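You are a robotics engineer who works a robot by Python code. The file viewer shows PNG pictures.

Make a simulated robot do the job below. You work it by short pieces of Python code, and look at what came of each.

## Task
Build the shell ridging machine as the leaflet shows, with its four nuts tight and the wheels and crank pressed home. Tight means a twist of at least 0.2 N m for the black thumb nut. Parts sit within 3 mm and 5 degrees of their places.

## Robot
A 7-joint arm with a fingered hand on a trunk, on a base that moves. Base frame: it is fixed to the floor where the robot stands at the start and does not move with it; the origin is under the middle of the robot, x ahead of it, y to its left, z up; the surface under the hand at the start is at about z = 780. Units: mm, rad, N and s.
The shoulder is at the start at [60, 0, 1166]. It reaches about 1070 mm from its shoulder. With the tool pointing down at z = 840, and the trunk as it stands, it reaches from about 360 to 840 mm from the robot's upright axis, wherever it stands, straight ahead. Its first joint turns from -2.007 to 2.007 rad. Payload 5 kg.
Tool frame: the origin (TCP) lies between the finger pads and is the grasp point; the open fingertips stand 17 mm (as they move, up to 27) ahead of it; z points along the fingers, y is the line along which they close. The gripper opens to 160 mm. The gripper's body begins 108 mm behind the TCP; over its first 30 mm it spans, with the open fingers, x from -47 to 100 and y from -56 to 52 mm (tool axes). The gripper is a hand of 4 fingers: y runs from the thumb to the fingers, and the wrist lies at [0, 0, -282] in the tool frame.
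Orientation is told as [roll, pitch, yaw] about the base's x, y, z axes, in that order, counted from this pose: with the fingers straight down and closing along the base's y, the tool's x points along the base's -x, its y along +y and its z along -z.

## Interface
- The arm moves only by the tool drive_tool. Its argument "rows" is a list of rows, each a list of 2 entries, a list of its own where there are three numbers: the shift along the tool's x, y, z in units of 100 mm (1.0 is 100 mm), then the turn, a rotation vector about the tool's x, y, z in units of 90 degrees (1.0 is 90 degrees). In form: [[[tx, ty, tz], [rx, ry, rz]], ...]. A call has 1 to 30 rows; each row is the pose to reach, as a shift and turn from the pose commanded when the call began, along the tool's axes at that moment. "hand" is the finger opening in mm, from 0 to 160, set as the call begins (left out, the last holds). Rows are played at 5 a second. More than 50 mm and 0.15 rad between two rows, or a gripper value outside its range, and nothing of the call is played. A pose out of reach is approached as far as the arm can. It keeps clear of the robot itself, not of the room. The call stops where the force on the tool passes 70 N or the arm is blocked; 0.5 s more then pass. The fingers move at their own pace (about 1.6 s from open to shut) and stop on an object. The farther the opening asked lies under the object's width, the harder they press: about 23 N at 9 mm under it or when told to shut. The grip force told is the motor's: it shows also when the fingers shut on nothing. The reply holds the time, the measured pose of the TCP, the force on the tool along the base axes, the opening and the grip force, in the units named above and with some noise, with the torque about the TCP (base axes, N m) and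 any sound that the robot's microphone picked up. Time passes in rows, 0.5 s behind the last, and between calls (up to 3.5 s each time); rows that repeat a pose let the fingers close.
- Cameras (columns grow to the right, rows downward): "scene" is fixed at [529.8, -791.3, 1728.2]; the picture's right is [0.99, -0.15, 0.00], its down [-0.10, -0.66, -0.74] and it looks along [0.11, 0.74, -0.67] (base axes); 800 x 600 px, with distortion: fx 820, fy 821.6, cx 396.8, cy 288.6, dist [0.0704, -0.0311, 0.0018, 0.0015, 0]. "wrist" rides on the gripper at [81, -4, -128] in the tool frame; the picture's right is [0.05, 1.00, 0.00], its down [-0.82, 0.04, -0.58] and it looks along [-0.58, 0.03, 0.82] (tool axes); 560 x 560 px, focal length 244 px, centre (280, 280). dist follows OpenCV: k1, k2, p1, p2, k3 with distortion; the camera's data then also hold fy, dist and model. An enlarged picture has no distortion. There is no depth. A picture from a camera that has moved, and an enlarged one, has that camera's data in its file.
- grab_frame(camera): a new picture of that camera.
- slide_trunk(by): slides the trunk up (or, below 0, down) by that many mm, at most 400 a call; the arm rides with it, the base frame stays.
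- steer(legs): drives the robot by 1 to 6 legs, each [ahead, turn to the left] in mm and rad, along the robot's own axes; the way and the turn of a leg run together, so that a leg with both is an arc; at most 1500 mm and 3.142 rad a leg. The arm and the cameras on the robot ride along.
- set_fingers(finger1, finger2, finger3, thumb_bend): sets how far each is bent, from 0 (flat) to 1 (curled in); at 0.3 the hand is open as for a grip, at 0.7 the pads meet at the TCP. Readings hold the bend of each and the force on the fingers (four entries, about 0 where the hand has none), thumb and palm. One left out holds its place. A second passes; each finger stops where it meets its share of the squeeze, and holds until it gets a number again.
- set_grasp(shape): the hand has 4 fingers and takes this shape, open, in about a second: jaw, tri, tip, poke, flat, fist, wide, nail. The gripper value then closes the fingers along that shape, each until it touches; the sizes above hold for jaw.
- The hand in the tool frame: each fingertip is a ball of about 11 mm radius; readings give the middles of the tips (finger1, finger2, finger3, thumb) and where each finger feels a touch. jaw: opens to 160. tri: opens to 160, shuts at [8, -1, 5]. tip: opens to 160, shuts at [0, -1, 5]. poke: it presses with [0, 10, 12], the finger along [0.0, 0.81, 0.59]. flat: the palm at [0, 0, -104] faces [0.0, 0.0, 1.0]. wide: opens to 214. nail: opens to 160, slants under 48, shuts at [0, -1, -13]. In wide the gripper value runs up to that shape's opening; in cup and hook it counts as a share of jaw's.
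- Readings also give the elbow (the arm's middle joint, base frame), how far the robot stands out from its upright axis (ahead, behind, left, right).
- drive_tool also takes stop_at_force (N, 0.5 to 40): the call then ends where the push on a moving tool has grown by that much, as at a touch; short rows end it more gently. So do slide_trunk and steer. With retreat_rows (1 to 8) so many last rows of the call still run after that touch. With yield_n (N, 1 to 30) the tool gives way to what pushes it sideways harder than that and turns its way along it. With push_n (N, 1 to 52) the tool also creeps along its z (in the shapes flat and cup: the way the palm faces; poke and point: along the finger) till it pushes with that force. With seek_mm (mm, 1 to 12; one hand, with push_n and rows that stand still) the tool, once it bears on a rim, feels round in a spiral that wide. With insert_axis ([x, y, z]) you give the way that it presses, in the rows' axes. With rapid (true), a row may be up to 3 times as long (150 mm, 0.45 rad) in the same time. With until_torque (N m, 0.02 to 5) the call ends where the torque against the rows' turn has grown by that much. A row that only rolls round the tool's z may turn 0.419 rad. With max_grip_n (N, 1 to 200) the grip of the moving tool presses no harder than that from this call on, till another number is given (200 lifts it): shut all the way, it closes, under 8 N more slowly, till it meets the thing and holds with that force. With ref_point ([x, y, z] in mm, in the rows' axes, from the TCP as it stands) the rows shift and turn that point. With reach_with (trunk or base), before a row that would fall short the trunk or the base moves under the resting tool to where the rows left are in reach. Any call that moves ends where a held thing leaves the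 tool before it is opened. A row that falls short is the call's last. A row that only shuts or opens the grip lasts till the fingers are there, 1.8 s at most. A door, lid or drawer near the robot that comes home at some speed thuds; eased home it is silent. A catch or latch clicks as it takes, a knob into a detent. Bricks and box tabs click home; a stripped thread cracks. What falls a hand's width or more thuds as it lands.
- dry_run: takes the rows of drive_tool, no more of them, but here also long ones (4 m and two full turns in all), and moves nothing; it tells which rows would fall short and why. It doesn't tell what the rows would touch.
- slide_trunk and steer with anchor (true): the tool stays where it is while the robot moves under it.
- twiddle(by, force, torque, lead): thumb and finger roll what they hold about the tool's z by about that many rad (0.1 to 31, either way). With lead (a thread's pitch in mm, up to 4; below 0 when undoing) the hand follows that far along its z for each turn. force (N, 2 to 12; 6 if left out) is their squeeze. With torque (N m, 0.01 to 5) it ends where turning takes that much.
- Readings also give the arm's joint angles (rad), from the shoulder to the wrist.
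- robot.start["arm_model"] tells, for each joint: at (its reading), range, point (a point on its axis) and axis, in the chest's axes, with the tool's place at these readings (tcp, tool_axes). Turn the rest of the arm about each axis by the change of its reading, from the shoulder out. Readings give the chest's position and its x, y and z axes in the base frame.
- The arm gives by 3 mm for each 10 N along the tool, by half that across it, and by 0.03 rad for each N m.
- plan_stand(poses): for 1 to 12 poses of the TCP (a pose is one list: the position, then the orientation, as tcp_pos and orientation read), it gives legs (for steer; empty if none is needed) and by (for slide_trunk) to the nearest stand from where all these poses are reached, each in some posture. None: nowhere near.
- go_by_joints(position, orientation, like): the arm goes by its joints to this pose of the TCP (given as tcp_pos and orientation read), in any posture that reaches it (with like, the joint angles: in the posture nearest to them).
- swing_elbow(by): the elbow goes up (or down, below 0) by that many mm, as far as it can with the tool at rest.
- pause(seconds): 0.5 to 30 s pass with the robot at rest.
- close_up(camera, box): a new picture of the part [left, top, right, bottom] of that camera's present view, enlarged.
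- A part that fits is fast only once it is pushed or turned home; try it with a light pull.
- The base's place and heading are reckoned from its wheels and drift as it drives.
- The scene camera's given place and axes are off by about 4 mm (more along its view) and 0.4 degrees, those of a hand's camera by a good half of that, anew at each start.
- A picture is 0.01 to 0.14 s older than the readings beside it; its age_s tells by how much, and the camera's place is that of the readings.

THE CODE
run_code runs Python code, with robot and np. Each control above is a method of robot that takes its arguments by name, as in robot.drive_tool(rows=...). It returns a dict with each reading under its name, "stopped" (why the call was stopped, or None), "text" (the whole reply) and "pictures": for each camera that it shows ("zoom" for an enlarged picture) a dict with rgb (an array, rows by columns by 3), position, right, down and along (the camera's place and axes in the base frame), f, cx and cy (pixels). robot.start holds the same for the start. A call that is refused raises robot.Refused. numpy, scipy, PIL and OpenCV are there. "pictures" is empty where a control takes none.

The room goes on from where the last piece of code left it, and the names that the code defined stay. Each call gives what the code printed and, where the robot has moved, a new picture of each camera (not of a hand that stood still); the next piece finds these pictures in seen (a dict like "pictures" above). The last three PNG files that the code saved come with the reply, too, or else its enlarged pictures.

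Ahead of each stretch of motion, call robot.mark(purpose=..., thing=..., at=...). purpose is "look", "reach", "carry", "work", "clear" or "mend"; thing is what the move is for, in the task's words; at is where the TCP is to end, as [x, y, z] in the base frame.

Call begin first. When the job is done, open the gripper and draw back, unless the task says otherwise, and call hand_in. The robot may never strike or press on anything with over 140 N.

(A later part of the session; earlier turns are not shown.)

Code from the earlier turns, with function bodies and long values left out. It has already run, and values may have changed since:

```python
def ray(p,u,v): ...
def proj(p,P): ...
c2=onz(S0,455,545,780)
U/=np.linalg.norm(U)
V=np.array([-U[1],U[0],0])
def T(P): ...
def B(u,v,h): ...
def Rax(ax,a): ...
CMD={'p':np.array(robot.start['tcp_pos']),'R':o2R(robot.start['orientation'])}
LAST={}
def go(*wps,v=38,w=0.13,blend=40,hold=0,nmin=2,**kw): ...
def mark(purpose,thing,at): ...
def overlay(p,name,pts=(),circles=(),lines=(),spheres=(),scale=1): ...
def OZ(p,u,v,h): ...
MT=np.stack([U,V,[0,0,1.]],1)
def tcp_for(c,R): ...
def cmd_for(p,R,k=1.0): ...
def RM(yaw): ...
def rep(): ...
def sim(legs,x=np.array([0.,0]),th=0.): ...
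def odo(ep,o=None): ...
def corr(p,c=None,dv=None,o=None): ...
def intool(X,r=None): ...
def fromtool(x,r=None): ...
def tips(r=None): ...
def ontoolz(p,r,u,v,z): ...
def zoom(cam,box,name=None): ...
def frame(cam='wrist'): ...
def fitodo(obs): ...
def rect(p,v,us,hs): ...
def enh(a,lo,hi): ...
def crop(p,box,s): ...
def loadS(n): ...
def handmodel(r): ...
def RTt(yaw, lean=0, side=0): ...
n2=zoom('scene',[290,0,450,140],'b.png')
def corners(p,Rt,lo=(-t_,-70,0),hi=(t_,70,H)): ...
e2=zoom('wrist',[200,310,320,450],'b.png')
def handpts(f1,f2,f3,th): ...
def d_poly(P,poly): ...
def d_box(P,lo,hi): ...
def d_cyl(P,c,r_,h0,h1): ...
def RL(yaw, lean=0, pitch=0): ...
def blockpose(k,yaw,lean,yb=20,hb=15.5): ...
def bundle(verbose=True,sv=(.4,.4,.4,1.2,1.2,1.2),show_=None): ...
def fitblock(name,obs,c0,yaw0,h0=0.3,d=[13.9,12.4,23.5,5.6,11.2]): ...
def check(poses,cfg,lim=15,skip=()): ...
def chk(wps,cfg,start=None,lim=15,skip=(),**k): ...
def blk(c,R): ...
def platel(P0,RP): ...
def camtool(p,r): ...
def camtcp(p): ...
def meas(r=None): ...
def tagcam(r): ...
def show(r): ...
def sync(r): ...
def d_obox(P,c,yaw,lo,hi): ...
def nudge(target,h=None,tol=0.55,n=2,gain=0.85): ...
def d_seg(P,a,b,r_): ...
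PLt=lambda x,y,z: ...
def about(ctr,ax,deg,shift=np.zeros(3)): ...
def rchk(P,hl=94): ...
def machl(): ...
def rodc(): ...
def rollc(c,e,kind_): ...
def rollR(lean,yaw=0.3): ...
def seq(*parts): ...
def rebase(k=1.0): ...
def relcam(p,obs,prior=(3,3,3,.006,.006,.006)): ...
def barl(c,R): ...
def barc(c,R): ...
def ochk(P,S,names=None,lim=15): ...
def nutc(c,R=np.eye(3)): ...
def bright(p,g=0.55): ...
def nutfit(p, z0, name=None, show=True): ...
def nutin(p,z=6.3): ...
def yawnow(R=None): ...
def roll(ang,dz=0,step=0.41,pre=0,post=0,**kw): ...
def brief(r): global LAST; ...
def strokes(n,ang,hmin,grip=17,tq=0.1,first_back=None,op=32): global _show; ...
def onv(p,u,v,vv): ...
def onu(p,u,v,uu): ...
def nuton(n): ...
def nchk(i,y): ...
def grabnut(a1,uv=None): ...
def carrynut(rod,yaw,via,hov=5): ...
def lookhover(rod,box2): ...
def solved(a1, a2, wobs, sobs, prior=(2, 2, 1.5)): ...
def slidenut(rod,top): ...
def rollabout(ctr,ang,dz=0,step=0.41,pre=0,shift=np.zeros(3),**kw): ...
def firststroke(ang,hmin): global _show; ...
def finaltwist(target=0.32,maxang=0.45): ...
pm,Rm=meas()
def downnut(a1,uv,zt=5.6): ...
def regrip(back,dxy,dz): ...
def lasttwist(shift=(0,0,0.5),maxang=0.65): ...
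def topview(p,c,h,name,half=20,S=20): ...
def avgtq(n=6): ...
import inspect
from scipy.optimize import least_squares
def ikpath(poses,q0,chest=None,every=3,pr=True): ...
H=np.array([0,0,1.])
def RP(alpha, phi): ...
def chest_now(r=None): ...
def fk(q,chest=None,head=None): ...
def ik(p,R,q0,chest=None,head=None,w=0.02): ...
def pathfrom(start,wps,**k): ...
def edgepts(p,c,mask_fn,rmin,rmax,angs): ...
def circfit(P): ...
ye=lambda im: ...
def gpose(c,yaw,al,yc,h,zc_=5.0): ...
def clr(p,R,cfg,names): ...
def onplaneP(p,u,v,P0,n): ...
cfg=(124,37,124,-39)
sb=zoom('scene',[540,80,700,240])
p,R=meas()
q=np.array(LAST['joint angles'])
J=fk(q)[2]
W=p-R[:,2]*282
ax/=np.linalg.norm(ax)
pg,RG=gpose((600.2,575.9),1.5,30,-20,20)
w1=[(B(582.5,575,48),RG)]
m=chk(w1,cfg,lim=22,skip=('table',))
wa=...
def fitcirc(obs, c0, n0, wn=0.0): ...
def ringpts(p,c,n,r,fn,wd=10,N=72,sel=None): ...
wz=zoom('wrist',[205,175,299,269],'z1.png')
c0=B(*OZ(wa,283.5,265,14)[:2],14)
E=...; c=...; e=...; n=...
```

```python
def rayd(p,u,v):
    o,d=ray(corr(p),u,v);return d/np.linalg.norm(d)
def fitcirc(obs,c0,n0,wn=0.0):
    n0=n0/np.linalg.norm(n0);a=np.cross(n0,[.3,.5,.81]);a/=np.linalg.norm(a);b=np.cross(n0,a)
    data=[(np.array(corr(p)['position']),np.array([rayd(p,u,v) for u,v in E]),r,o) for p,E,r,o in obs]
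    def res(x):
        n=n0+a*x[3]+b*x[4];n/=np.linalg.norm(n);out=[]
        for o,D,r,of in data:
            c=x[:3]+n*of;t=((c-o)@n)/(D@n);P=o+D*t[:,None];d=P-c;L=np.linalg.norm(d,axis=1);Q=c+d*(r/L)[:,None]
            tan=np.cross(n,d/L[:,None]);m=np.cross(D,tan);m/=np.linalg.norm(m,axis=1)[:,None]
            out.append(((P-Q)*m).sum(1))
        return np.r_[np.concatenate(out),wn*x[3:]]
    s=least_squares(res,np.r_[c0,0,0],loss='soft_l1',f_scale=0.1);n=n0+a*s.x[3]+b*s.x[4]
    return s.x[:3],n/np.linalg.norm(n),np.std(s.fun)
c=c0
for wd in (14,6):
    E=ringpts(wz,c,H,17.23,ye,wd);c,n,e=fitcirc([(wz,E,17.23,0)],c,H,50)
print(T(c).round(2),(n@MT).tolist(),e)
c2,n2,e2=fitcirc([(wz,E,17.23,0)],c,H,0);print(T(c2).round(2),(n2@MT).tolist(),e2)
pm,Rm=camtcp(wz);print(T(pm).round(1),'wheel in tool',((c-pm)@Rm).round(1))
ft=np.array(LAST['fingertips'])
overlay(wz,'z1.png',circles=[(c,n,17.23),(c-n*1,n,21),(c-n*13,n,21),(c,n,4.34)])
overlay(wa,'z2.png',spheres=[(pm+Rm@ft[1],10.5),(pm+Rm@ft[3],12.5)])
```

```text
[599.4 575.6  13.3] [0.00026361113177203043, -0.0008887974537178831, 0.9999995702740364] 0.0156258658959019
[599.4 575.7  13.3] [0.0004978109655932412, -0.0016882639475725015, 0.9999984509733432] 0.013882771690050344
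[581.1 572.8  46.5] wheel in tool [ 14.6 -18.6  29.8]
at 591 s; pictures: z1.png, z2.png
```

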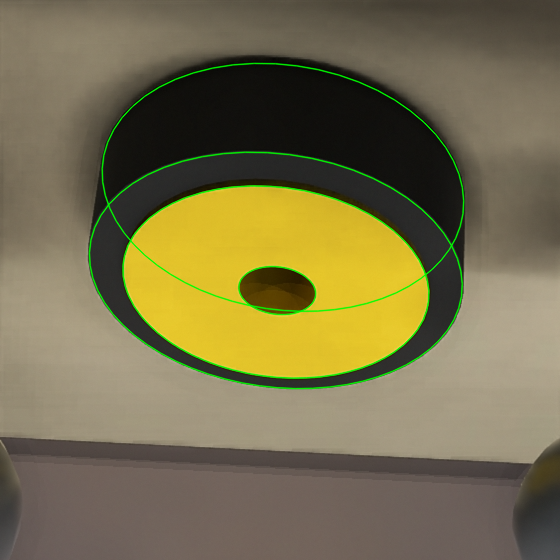

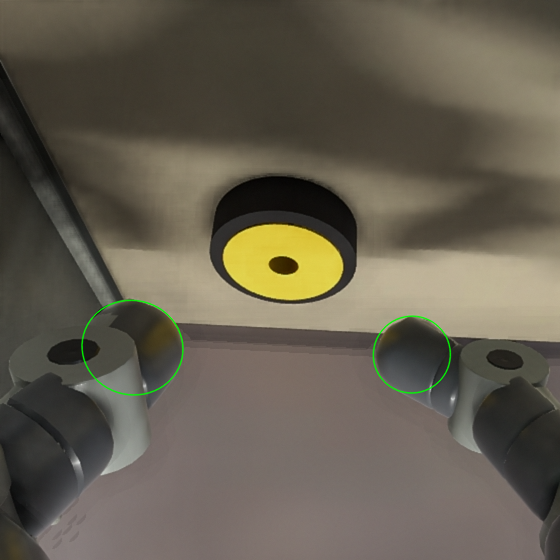

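```python
d=B(580.7,572.9,17.6)-pm
r=go((CMD['p']+d,None),v=6,stop_at_force=2.0)
wa=zoom('wrist',[130,130,370,370],'z1.png');print(r['fingertips'],r.get('touch'))
wz=zoom('wrist',[205,205,305,305])
c=B(599.4,575.6,13.3)
for wd in (25,10,5):
    E=ringpts(wz,c,H,17.23,ye,wd);c,n,e=fitcirc([(wz,E,17.23,0)],c,H,50)
pm,Rm=camtcp(wz);print(T(c).round(2),e,T(pm).round(1),'wheel in tool',((c-pm)@Rm).round(1))
```

```text
t 592.8 stop: stopped in row 7: the force on the tool changed by as much as was asked; the commanded pose now lies on the row's line, as far along as the tool got | T [578.9 574.6  20.1] meas-cmd [0. 0. 0.] [0.0, 0.0, 0.0] | F(uvz) [ 0.4 -0.5  1.4] [0.0, 0.04, -0.03] | w 171.2 0.0 [0.0, 0.0, 0.0, 0.1, 0.0, 0.0]
   q [0.656, 1.562, 0.543, 0.761, -0.627, 0.504, -2.0] elbow [528.2 103.5 465.3] chest [ 334.9 -289.4  499. ]
   > joints allow a turn about the tool's z of: [5.76, -1.047]
[[30.5, 125.6, -15.7], [0.2, 16.7, 6.2], [-30.2, 126.4, -16.1], [0.0, -56.6, 3.5]] None
[598.9 575.7  13.9] 0.013617088939827526 [578.9 574.6  20.1] wheel in tool [  2.6 -20.1   5.5]
at 593 s; pictures: scene, wrist, z1.png
```

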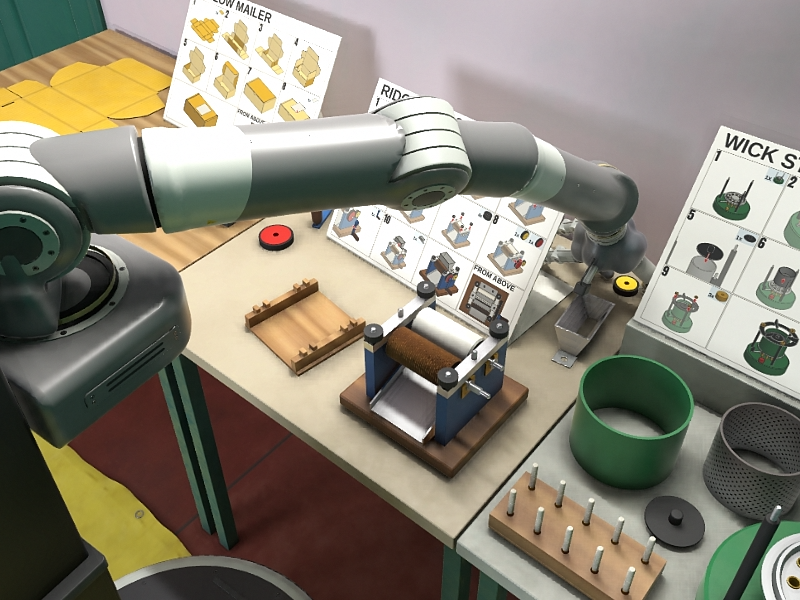

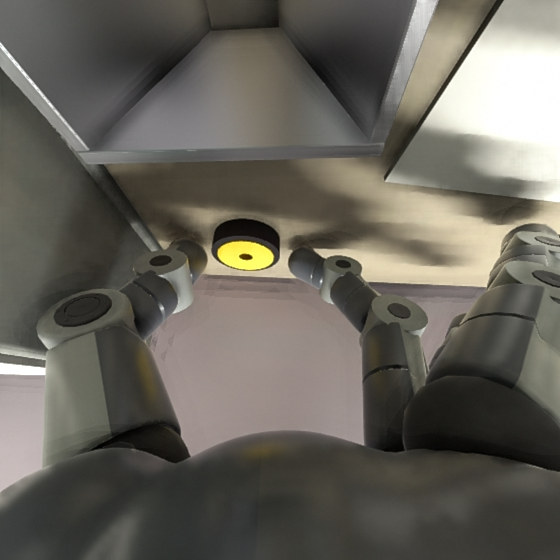

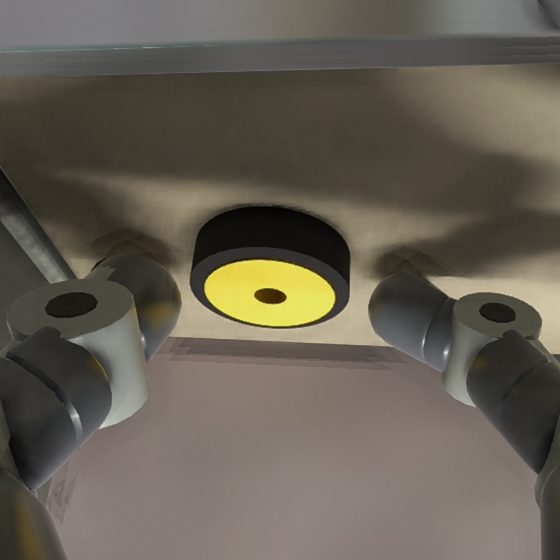

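```python
r=robot.set_fingers(finger2=0.77,thumb_bend=0.565);show(r);print(r['fingertips'],r['bend'],r.get('touch'))
wa=zoom('wrist',[130,130,370,370],'z1.png')
def fitwheel(c,n,rad,fn,box,wn=0.0,wds=(20,8,5),name=None):
    wz=zoom('wrist',box)
    for wd in wds:
        E=ringpts(wz,c,n,rad,fn,wd);c,n,e=fitcirc([(wz,E,rad,0)],c,n,wn if wd<10 else 30)
    pm,Rm=camtcp(wz);print('face',T(c).round(2),'n',(n@MT).round(3).tolist(),'e %.3f'%e,'tcp',T(pm).round(1),'in tool',((c-pm)@Rm).round(2).tolist(),(n@Rm).round(3).tolist())
    if name: overlay(wz,name,circles=[(c,n,rad)])
    return (c-pm)@Rm,n@Rm,wz
ct,nt,wz=fitwheel(c,H,17.23,ye,[195,195,305,305],name='z2.png')
```

```text
t 594.1 stop: None | T [581.1 575.9  25.9] meas-cmd [2.2 1.2 5.7] [0.36, 0.01, -0.04] | F(uvz) [ 1.5 -0.1  8.1] [0.02, 0.05, -0.02] | w 149.8 12.2 [0.1, 11.5, 0.0, 0.1, 12.6, 0.2]
   q [0.658, 1.555, 0.543, 0.766, -0.627, 0.501, -1.998] elbow [528.  104.1 470.4] chest [ 334.9 -290.   499.1]
   > mean force: [0.53, -0.43, 2.56]
   > touch: [-, [5.5, 12.7, 14.9], -, [1.4, -25.9, 4.0]]
[[30.5, 125.6, -15.7], [-0.6, 16.4, 5.3], [-30.2, 126.4, -16.1], [-0.5, -34.9, 3.0]] [0.0, 0.68, 0.0, 0.58] [None, [5.5, 12.7, 14.9], None, [1.4, -25.9, 4.0]]
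face [597.9 571.   16.7] n [-0.048, 0.019, 0.999] e 0.336 tcp [581.1 575.9  25.9] in tool [9.18, -16.72, 5.09] [-0.522, 0.053, -0.851]
at 594 s; pictures: scene, wrist, z1.png, z2.png
```

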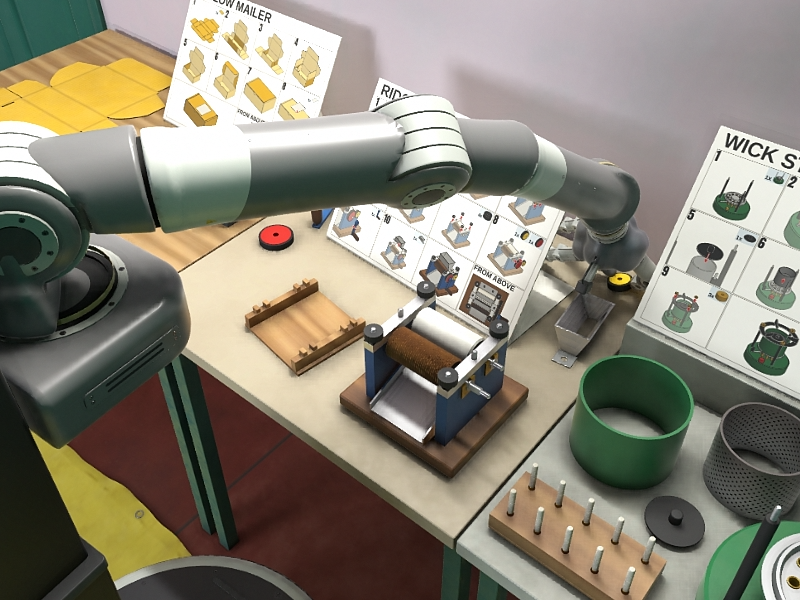

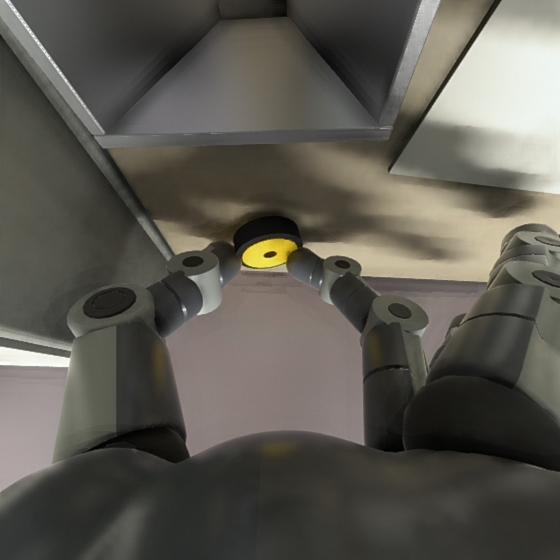

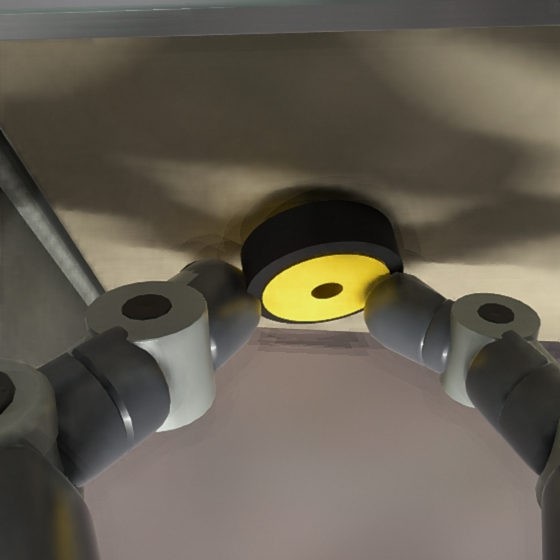

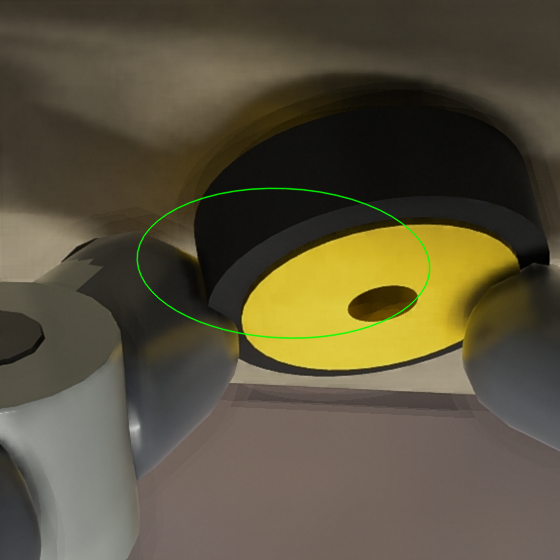

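```python
mark('mend','yellow wheel',B(585,573,20))
r=robot.set_fingers(finger2=0.585,thumb_bend=0.54);show(r);print(r['fingertips'],r['bend'],r.get('touch'))
wa=zoom('wrist',[160,130,400,370],'z1.png')
```

```text
t 595.4 stop: None | T [579.3 575.2  20.9] meas-cmd [0.4 0.6 0.8] [0.01, -0.03, -0.11] | F(uvz) [-0.  -0.4 -1.1] [0.01, 0.01, -0.01] | w 157.3 0.1 [0.0, 0.0, 0.0, 0.0, 0.0, 0.1]
   q [0.656, 1.562, 0.543, 0.761, -0.627, 0.504, -2.0] elbow [530.1 105.3 467.4] chest [ 334.9 -289.4  499. ]
   > mean force: [-0.26, 0.64, 1.42]
[[30.5, 125.6, -15.7], [-0.4, 34.0, 4.6], [-30.2, 126.4, -16.1], [-0.5, -42.9, 3.0]] [0.0, 0.59, 0.0, 0.55] None
at 595 s; pictures: scene, wrist, z1.png
```

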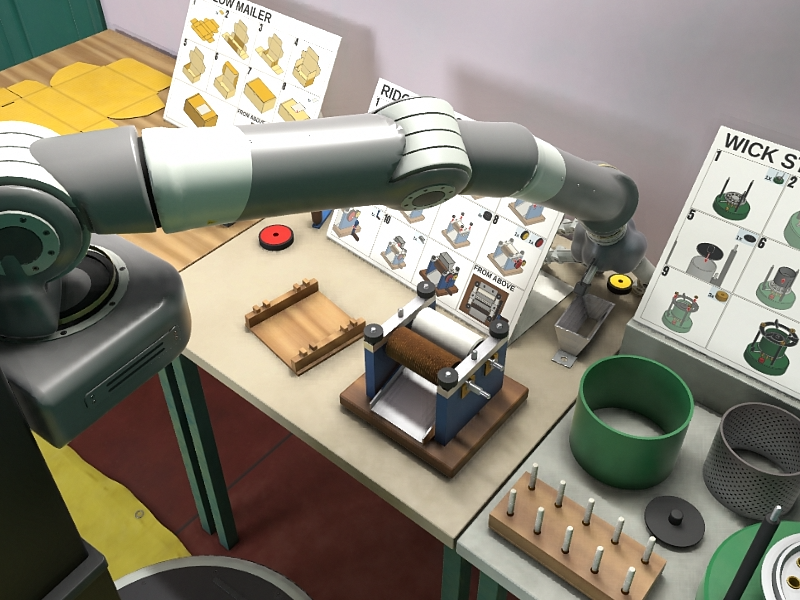

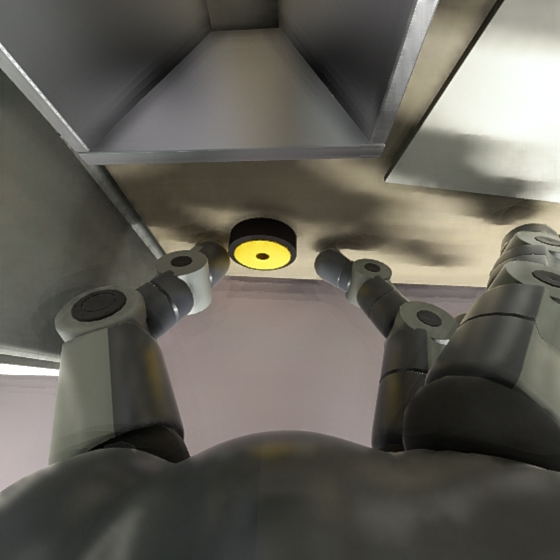

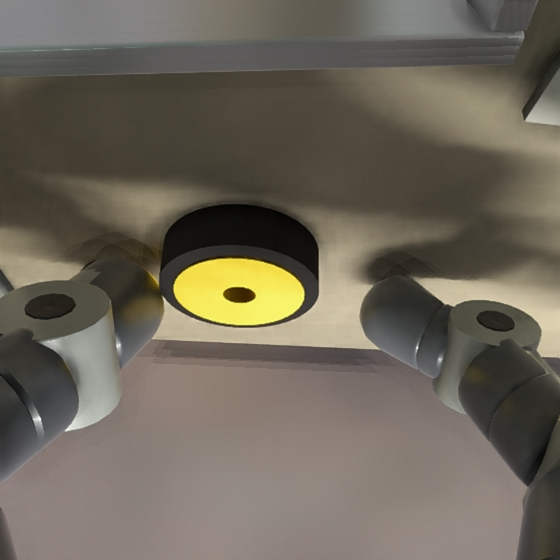

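```python
c=B(*OZ(wa,239,295,13.9)[:2],13.9)
ct,nt,wz=fitwheel(c,H,17.23,ye,[212,195,322,305],wn=50,wds=(10,6,5))
zt=zoom('wrist',[185,225,245,285],'z1.png');zf=zoom('wrist',[305,225,365,285],'z2.png')
bright(zt,1.8) if False else None
```

```text
face [588.9 574.2  14.9] n [-0.0, -0.002, 1.0] e 0.010 tcp [579.3 575.2  20.9] in tool [4.1, -9.64, 4.58] [-0.499, 0.005, -0.867]
at 595 s; pictures: z1.png, z2.png
```

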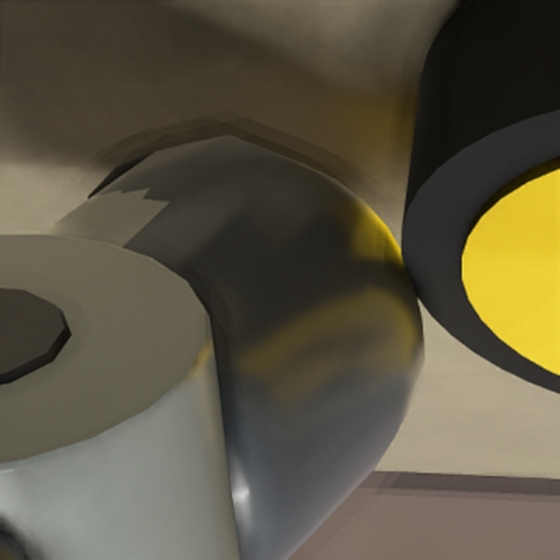

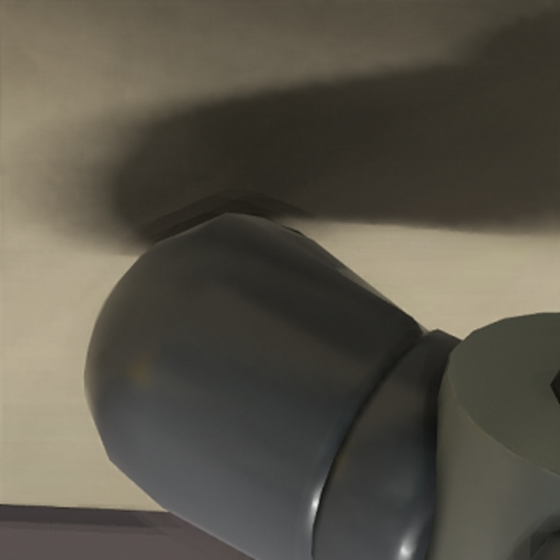

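```python
pm,Rm=camtcp(wz)
R2=Rax(V,np.radians(1.2))@CMD['R']
print('thumb down?',(R2@np.array([0,-35,0]))[2])
r=go((CMD['p']+U*6.5-V*3.1-H*0.3,R2),v=4,nmin=3,max_grip_n=4)
r=go((CMD['p']-H*6,None),v=1.2,stop_at_force=3.0);print(r['fingertips'],r.get('touch'))
ct,nt,wz=fitwheel(B(588.9,574.2,14.9),H,17.23,ye,[218,200,328,310],wn=50,wds=(20,8,5),name='z1.png')
```

```text
thumb down? -0.9236385583229799
t 596.4 stop: None | T [583.6 571.4  19.5] meas-cmd [-1.8 -0.1 -0.4] [-0.15, -0.5, 0.05] | F(uvz) [-4.8  0.4  2.9] [0.08, -0.38, -0.08] | w 158.9 5.2 [0.1, 0.0, 0.0, 0.0, 9.7, 0.1]
   q [0.67, 1.573, 0.564, 0.744, -0.623, 0.529, -2.039] elbow [533.3 100.  462.1] chest [ 334.4 -289.5  499. ]
   > touch: [-, -, -, [-0.4, -84.3, -57.1]]
   > joints allow a turn about the tool's z of: [5.76, -1.047]
t 597.8 stop: stopped in row 4: the force on the tool changed by as much as was asked; the commanded pose now lies on the row's line, as far along as the tool got | T [585.4 572.3  21.6] meas-cmd [0. 0. 0.] [0.0, 0.0, 0.0] | F(uvz) [-4.   0.7  0.4] [-0.04, -0.31, -0.06] | w 160.1 2.7 [0.0, 0.0, 0.0, 0.1, 4.9, 0.0]
   q [0.667, 1.566, 0.552, 0.754, -0.625, 0.52, -2.019] elbow [533.  104.4 466.4] chest [ 334.5 -289.4  498.9]
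   > touch: [-, -, -, [0.3, -83.5, -56.8]]
   > joints allow a turn about the tool's z of: [5.76, -1.047]
[[30.5, 125.6, -15.7], [1.0, 35.7, 5.7], [-30.2, 126.4, -16.1], [-0.4, -45.5, 3.6]] [None, None, None, [0.3, -83.5, -56.8]]
face [589.9 573.8  14.7] n [0.001, -0.002, 1.0] e 0.012 tcp [585.4 572.3  21.6] in tool [2.22, -4.62, 6.67] [-0.495, 0.012, -0.869]
at 598 s; pictures: scene, wrist, z1.png
```

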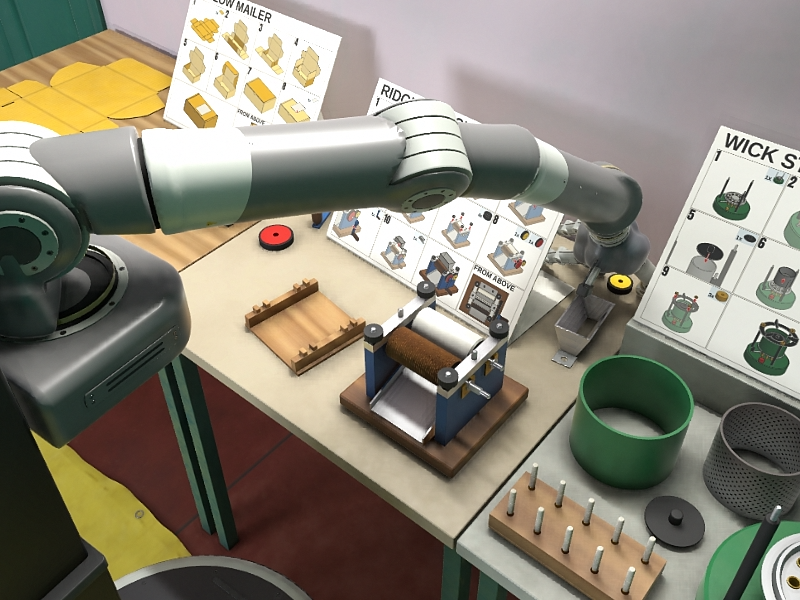

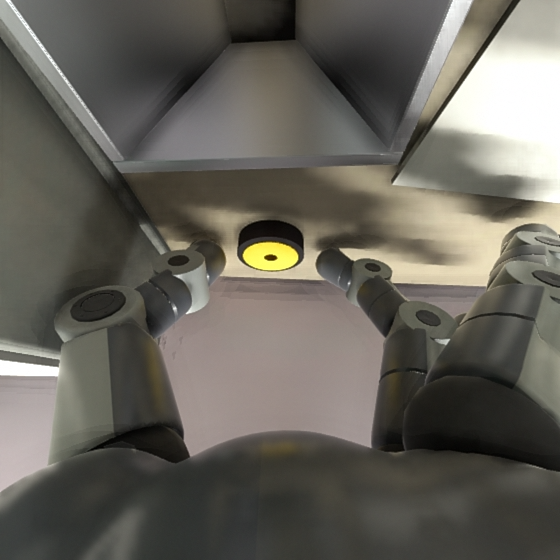

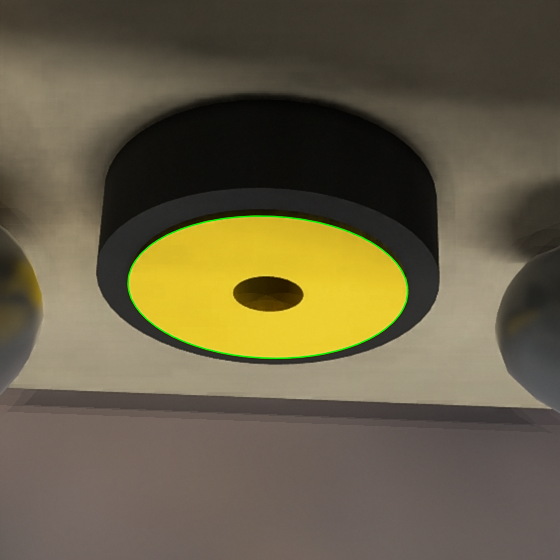

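```python
src=inspect.getsource(handpts).replace('[12.5,13,14.5],4)','[12.5,14,16],4);q=ip(th,TY,TM);S.append((0,q[0],q[1]-3,18,4))');exec(src)
r=go((CMD['p']-U*4.6-V*0.6,None),v=3,nmin=3)
if np.linalg.norm(r['force'])<2.5:
    r=go((CMD['p']-H*7,None),v=1.2,stop_at_force=3.0)
print(r['fingertips'],r.get('touch'))
ct,nt,wz=fitwheel(B(589.9,573.8,14.7),H,17.23,ye,[212,200,322,310],wn=50,wds=(20,8,5),name='z1.png')
```

```text
t 599.1 stop: None | T [582.2 570.1  21.9] meas-cmd [ 1.4 -1.6  0.3] [0.03, 0.6, -0.14] | F(uvz) [-0.6  0.1 -0.1] [-0.02, -0.04, 0.01] | w 160.0 0.3 [0.0, 0.0, 0.0, 0.0, 0.5, 0.0]
   q [0.674, 1.56, 0.559, 0.77, -0.621, 0.515, -2.019] elbow [532.3 102.6 468. ] chest [ 334.8 -289.4  499. ]
   > touch: [-, -, -, [8.1, -50.5, 18.0]]
   > joints allow a turn about the tool's z of: [5.76, -1.047]
t 600.6 stop: stopped in row 5: the force on the tool changed by as much as was asked; the commanded pose now lies on the row's line, as far along as the tool got | T [584.5 571.1  21.6] meas-cmd [0. 0. 0.] [0.0, 0.0, 0.0] | F(uvz) [-0.2 -0.6  0.1] [-0.02, 0.03, 0.0] | w 159.1 0.1 [0.0, 0.0, 0.0, 0.0, 0.1, 0.0]
   q [0.674, 1.566, 0.562, 0.759, -0.62, 0.522, -2.028] elbow [533.4 100.8 468. ] chest [ 334.8 -289.4  498.9]
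   > joints allow a turn about the tool's z of: [5.76, -1.047]
[[30.5, 125.6, -15.7], [1.0, 35.7, 5.7], [-30.2, 126.4, -16.1], [0.2, -43.9, 4.3]] None
face [589.9 573.8  14.4] n [0.001, -0.002, 1.0] e 0.013 tcp [584.5 571.1  21.6] in tool [1.35, -5.64, 7.34] [-0.496, 0.023, -0.868]
at 601 s; pictures: scene, wrist, z1.png
```

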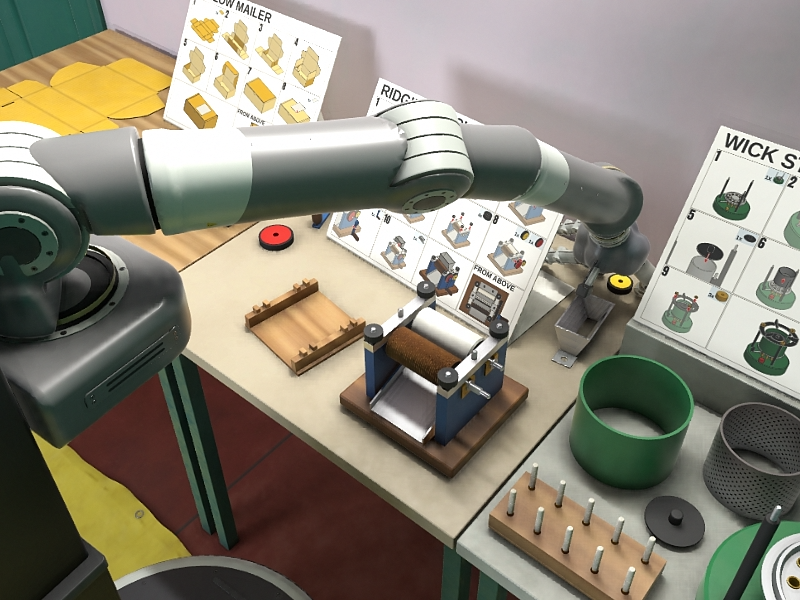

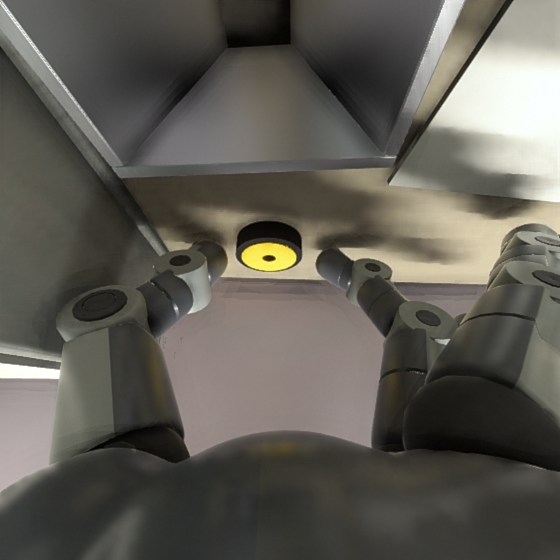

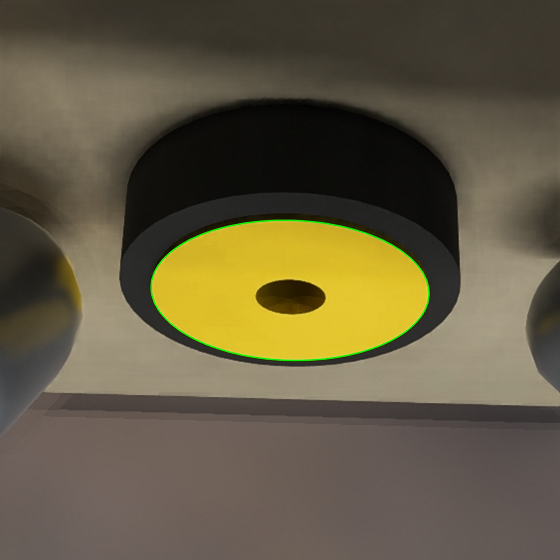

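```python
R2=Rax(V,-np.radians(0.7))@CMD['R']
r=go((CMD['p']-U*3.0+V*0.2-H*0.4,R2),v=3,nmin=2,max_grip_n=4)
ct,nt,wz=fitwheel(B(589.9,573.8,14.4),H,17.23,ye,[212,200,322,310],wn=50,wds=(20,8,5))
print('thumb nail',(np.array([8.1,-50.5,18.2])-ct)@nt,'thumb c',(np.array([0,-42.5,3.6])-ct)@nt,'f2 c',(np.array([0,22.5,6.1])-ct)@nt,'along',(np.array([0,0,5])-ct)@np.cross([0,1,0],nt),r.get('touch'))
```

```text
t 601.7 stop: None | T [578.9 570.9  20.9] meas-cmd [-2.6 -0.4 -0.3] [0.13, -0.05, 0.06] | F(uvz) [ 0.8 -0.  -0.6] [-0.01, -0.0, -0.02] | w 159.6 0.1 [0.0, 0.0, 0.0, 0.0, 0.0, 0.1]
   q [0.663, 1.55, 0.538, 0.789, -0.623, 0.494, -1.99] elbow [527.6 103.9 470.8] chest [ 334.6 -289.2  499. ]
   > joints allow a turn about the tool's z of: [5.76, -1.222]
face [588.7 574.4  14.7] n [0.0, -0.004, 1.0] e 0.013 tcp [578.9 570.9  20.9] in tool [0.25, -9.93, 6.86] [-0.496, 0.011, -0.868]
thumb nail -14.172343426684241 thumb c 2.6065464782050056 f2 c 1.1243170971534107 along -0.7045174806259978 None
at 602 s; pictures: scene, wrist, 948_zoom.png
```

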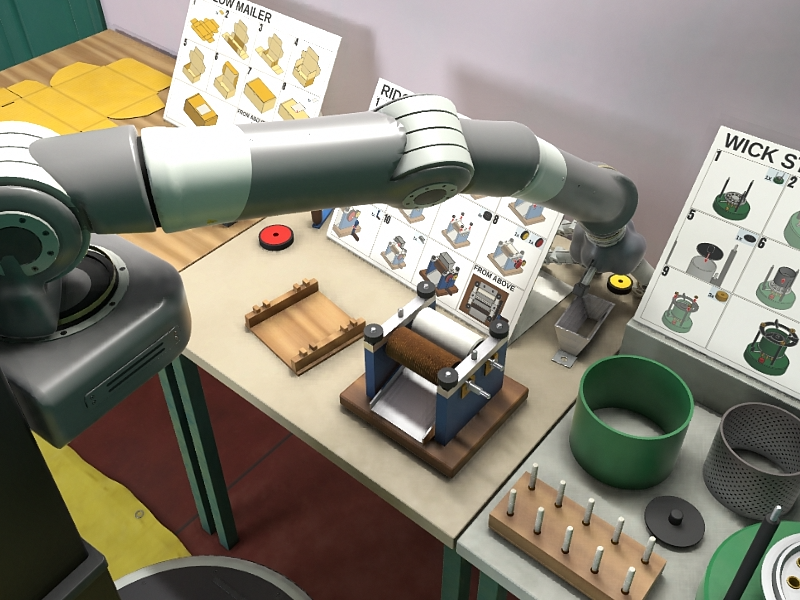

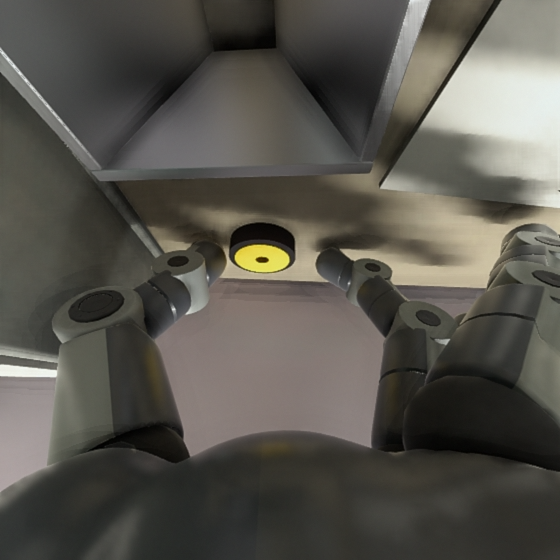

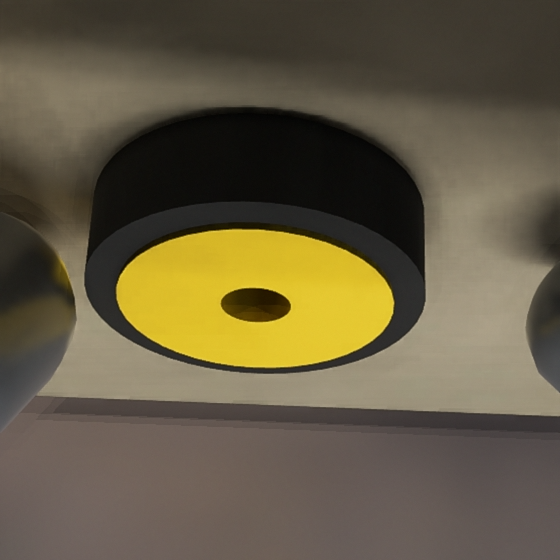

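```python
mark('reach','yellow wheel',CMD['p'])
r=robot.set_fingers(finger2=0.672,thumb_bend=0.565);show(r);print(r['fingertips'],r['bend'],r.get('touch'))
wa=zoom('wrist',[160,130,400,370],'z1.png')
ct,nt,wz=fitwheel(B(588.7,574.4,14.7),H,17.23,ye,[212,200,322,310],wn=0,wds=(20,8,5),name='z2.png')
```

```text
t 603.0 stop: None | T [579.  570.9  21.3] meas-cmd [-2.5 -0.4  0.1] [0.13, 0.01, 0.04] | F(uvz) [-0.1 -0.   0. ] [0.01, 0.01, -0.04] | w 156.1 0.0 [0.0, 0.4, 0.1, 0.0, 0.2, 0.0]
   q [0.663, 1.55, 0.538, 0.787, -0.623, 0.496, -1.99] elbow [527.6 103.9 470.8] chest [ 334.8 -289.4  499. ]
   > mean force: [0.03, -0.08, 0.3]
   > touch: [-, [6.1, 31.4, 21.3], -, -]
[[30.5, 125.6, -15.7], [-0.5, 30.5, 7.5], [-30.2, 126.4, -16.1], [-0.2, -41.2, 4.2]] [0.0, 0.59, 0.0, 0.56] [None, [6.1, 31.4, 21.3], None, None]
face [587.2 574.1  14.7] n [0.001, -0.004, 1.0] e 0.012 tcp [579.  570.9  21.3] in tool [0.64, -8.34, 7.08] [-0.495, 0.011, -0.869]
at 603 s; pictures: scene, wrist, z1.png, z2.png
```

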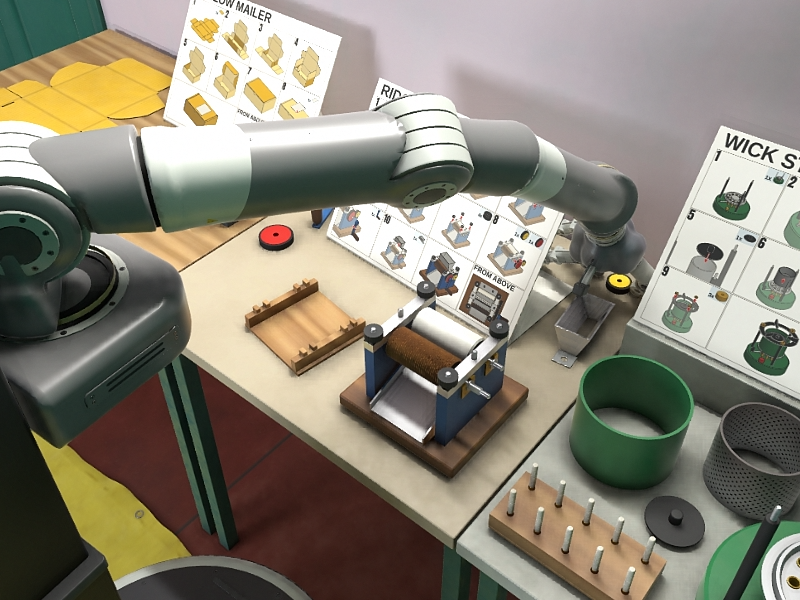

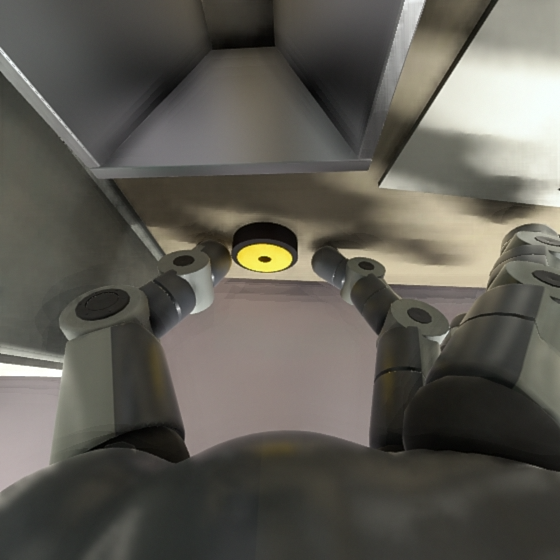

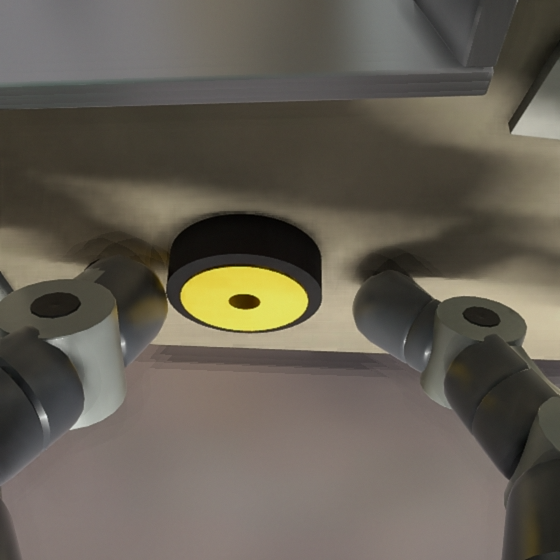

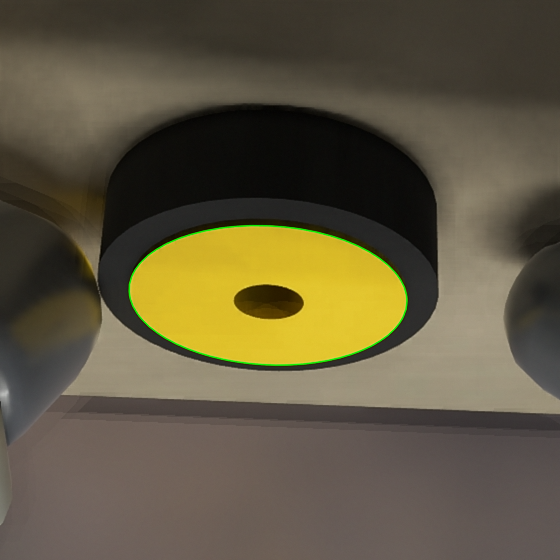

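```python
Q=Rax(V,np.radians(0.8));pv=CMD['p']+CMD['R']@np.array([0,-42,4.])
r=go((pv+Q@(CMD['p']-pv)+H*0.1,Q@CMD['R']),v=3,nmin=2)
r=robot.set_fingers(finger2=0.672,thumb_bend=0.57);show(r);print(r['fingertips'],r['bend'],r.get('touch'))
wa=zoom('wrist',[160,130,400,370],'z1.png')
ct,nt,wz=fitwheel(B(587.2,574.1,14.7),H,17.23,ye,[212,200,322,310],wn=0,wds=(20,8,5),name='z2.png')
```

```text
t 603.9 stop: None | T [579.  569.7  20.4] meas-cmd [-2.5 -1.6 -1.5] [0.06, -0.2, -0.1] | F(uvz) [0.5 0.1 0.4] [0.03, -0.06, -0.01] | w 155.9 0.4 [0.0, 0.0, 0.0, 0.0, 0.7, 0.0]
   q [0.672, 1.555, 0.552, 0.784, -0.62, 0.504, -2.007] elbow [533.7  99.4 470.5] chest [ 334.8 -289.4  499. ]
   > touch: [-, -, -, [6.8, -43.5, 17.0]]
   > joints allow a turn about the tool's z of: [5.76, -1.047]
t 605.2 stop: None | T [579.  569.7  20.3] meas-cmd [-2.5 -1.6 -1.5] [0.07, -0.2, -0.08] | F(uvz) [ 0.6 -0.7  0.7] [0.01, 0.0, -0.01] | w 156.2 0.7 [0.0, 0.6, 0.0, 0.1, 0.9, 0.1]
   q [0.672, 1.555, 0.553, 0.784, -0.62, 0.504, -2.007] elbow [533.7  99.4 470.5] chest [ 334.8 -289.4  499. ]
   > mean force: [0.18, 0.13, 0.49]
   > touch: [-, [1.5, 11.3, 8.6], -, [3.8, -37.8, 12.9]]
[[30.5, 125.6, -15.7], [0.6, 22.2, 6.9], [-30.2, 126.4, -16.1], [-0.2, -41.2, 4.2]] [0.0, 0.64, 0.0, 0.56] [None, [1.5, 11.3, 8.6], None, [3.8, -37.8, 12.9]]
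face [587.6 573.3  13.6] n [-0.0, -0.003, 1.0] e 0.015 tcp [579.  569.7  20.3] in tool [0.33, -8.84, 7.39] [-0.496, 0.023, -0.868]
at 605 s; pictures: scene, wrist, z1.png, z2.png
```

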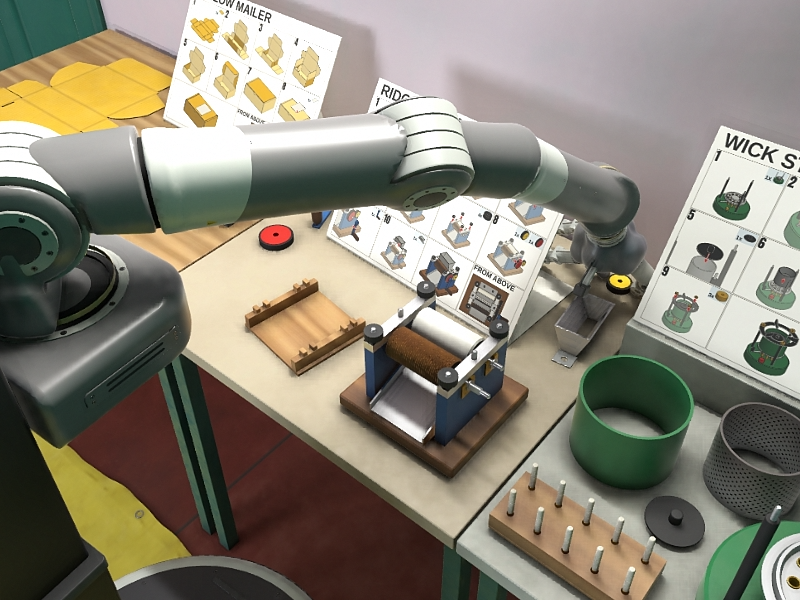

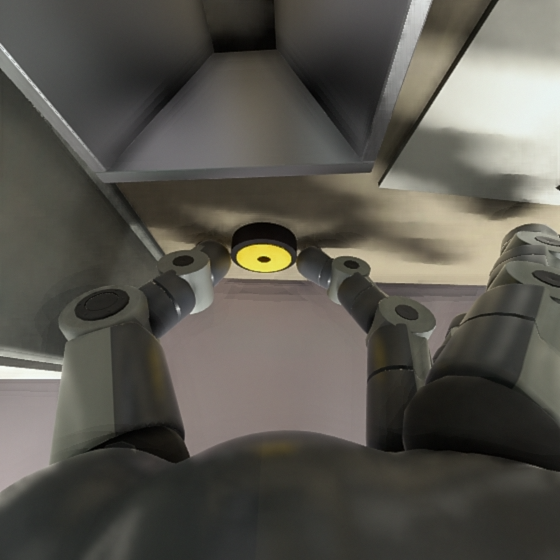

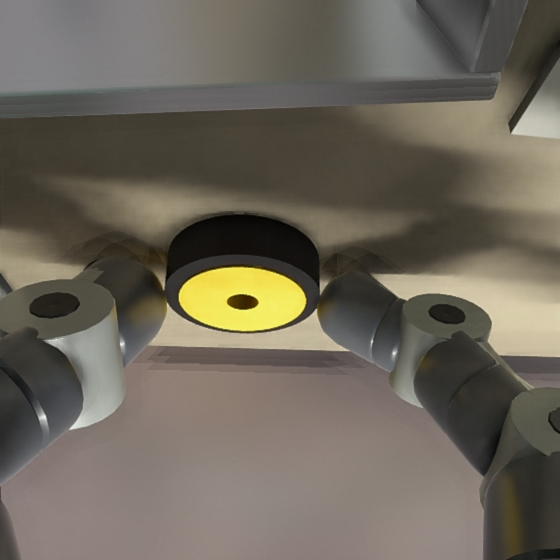

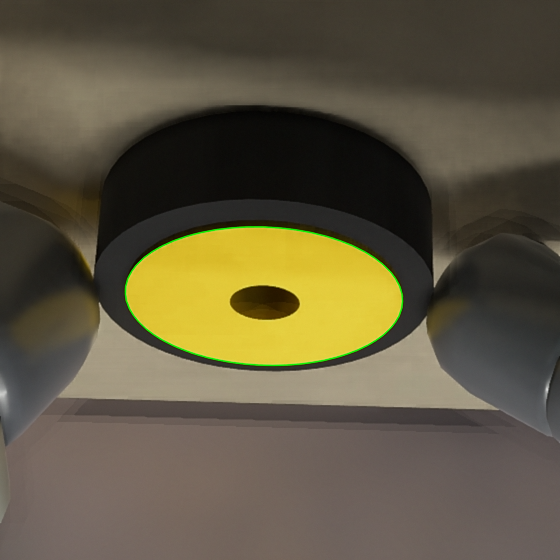

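```python
r=robot.pause(seconds=0.5);show(r);print(r['fingertips'],r['bend'],r.get('touch'))
```

```text
t 605.7 stop: None | T [578.9 569.6  20.5] meas-cmd [-2.6 -1.7 -1.3] [0.07, -0.17, -0.09] | F(uvz) [-0.3  0.3  1. ] [-0.01, -0.02, -0.02] | w 155.6 2.0 [0.0, 1.8, 0.1, 0.0, 1.9, 0.0]
   q [0.674, 1.555, 0.553, 0.784, -0.62, 0.504, -2.007] elbow [533.7  99.4 470.5] chest [ 334.8 -289.4  499. ]
   > mean force: [-0.17, -0.03, 1.04]
   > touch: [-, [2.5, 12.2, 7.6], -, [1.6, -33.8, 9.6]]
[[30.5, 125.6, -15.7], [-0.4, 21.2, 7.2], [-30.2, 126.4, -16.1], [0.2, -40.8, 4.9]] [0.0, 0.64, 0.0, 0.56] [None, [2.5, 12.2, 7.6], None, [1.6, -33.8, 9.6]]
at 606 s; pictures: scene, wrist
```

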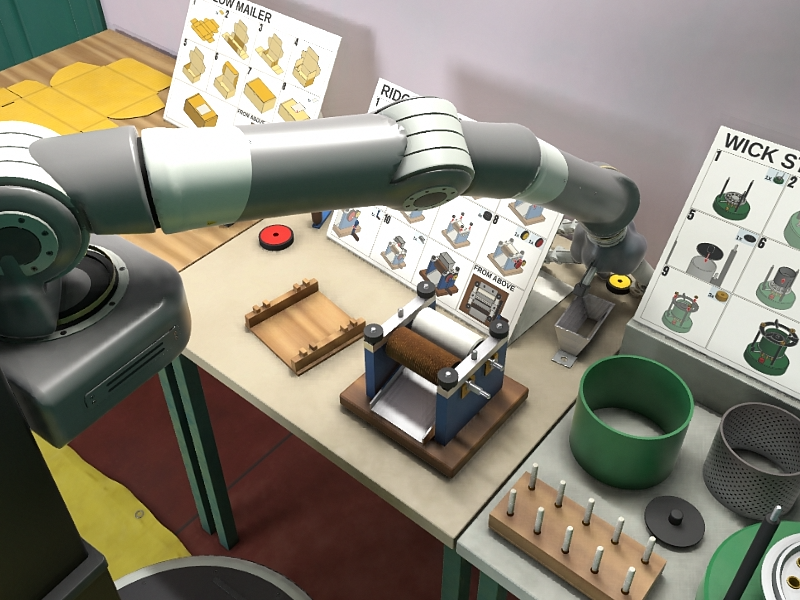

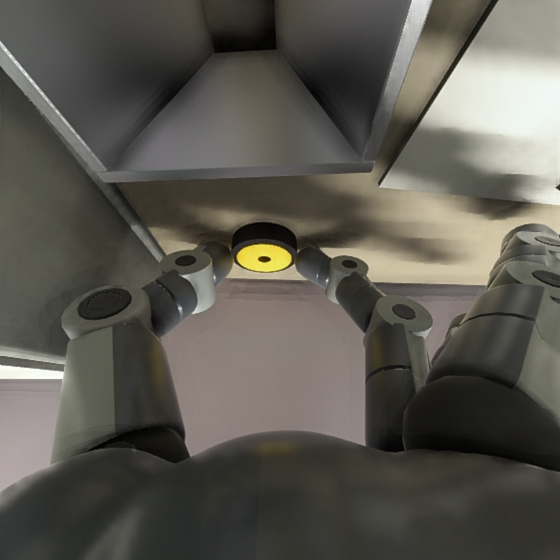

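```python
mark('carry','yellow wheel',B(625,193,116.5))
r=go((CMD['p']+H*15,None),v=4,max_grip_n=5);print(r['fingertips'],r['bend'],r.get('touch'))
pm,Rm=meas()
ct,nt,wz=fitwheel(pm+Rm@ct,Rm@nt,17.23,ye,[212,200,322,310],wn=0,wds=(20,8,5),name='z2.png')
```

```text
t 607.2 stop: None | T [580.4 568.9  35.6] meas-cmd [-1.2 -2.4 -1.2] [-0.01, -0.19, -0.07] | F(uvz) [0.8 0.1 0. ] [0.01, -0.01, -0.02] | w 157.3 1.8 [0.0, 1.7, 0.1, 0.0, 1.6, 0.0]
   q [0.681, 1.515, 0.548, 0.826, -0.618, 0.504, -1.993] elbow [538.4  99.8 487.3] chest [ 334.9 -289.5  499. ]
   > touch: [-, [2.4, 9.5, 8.4], -, [0.7, -31.3, 8.4]]
   > joints allow a turn about the tool's z of: [5.934, -1.222]
[[30.5, 125.6, -15.7], [-0.1, 19.8, 7.6], [-30.2, 126.4, -16.1], [-0.1, -41.7, 3.6]] [0.0, 0.65, 0.0, 0.55] [None, [2.4, 9.5, 8.4], None, [0.7, -31.3, 8.4]]
face [590.6 572.6  28.6] n [0.003, -0.001, 1.0] e 0.016 tcp [580.4 568.9  35.6] in tool [0.45, -10.48, 7.59] [-0.496, 0.02, -0.868]
at 607 s; pictures: scene, wrist, z2.png
```

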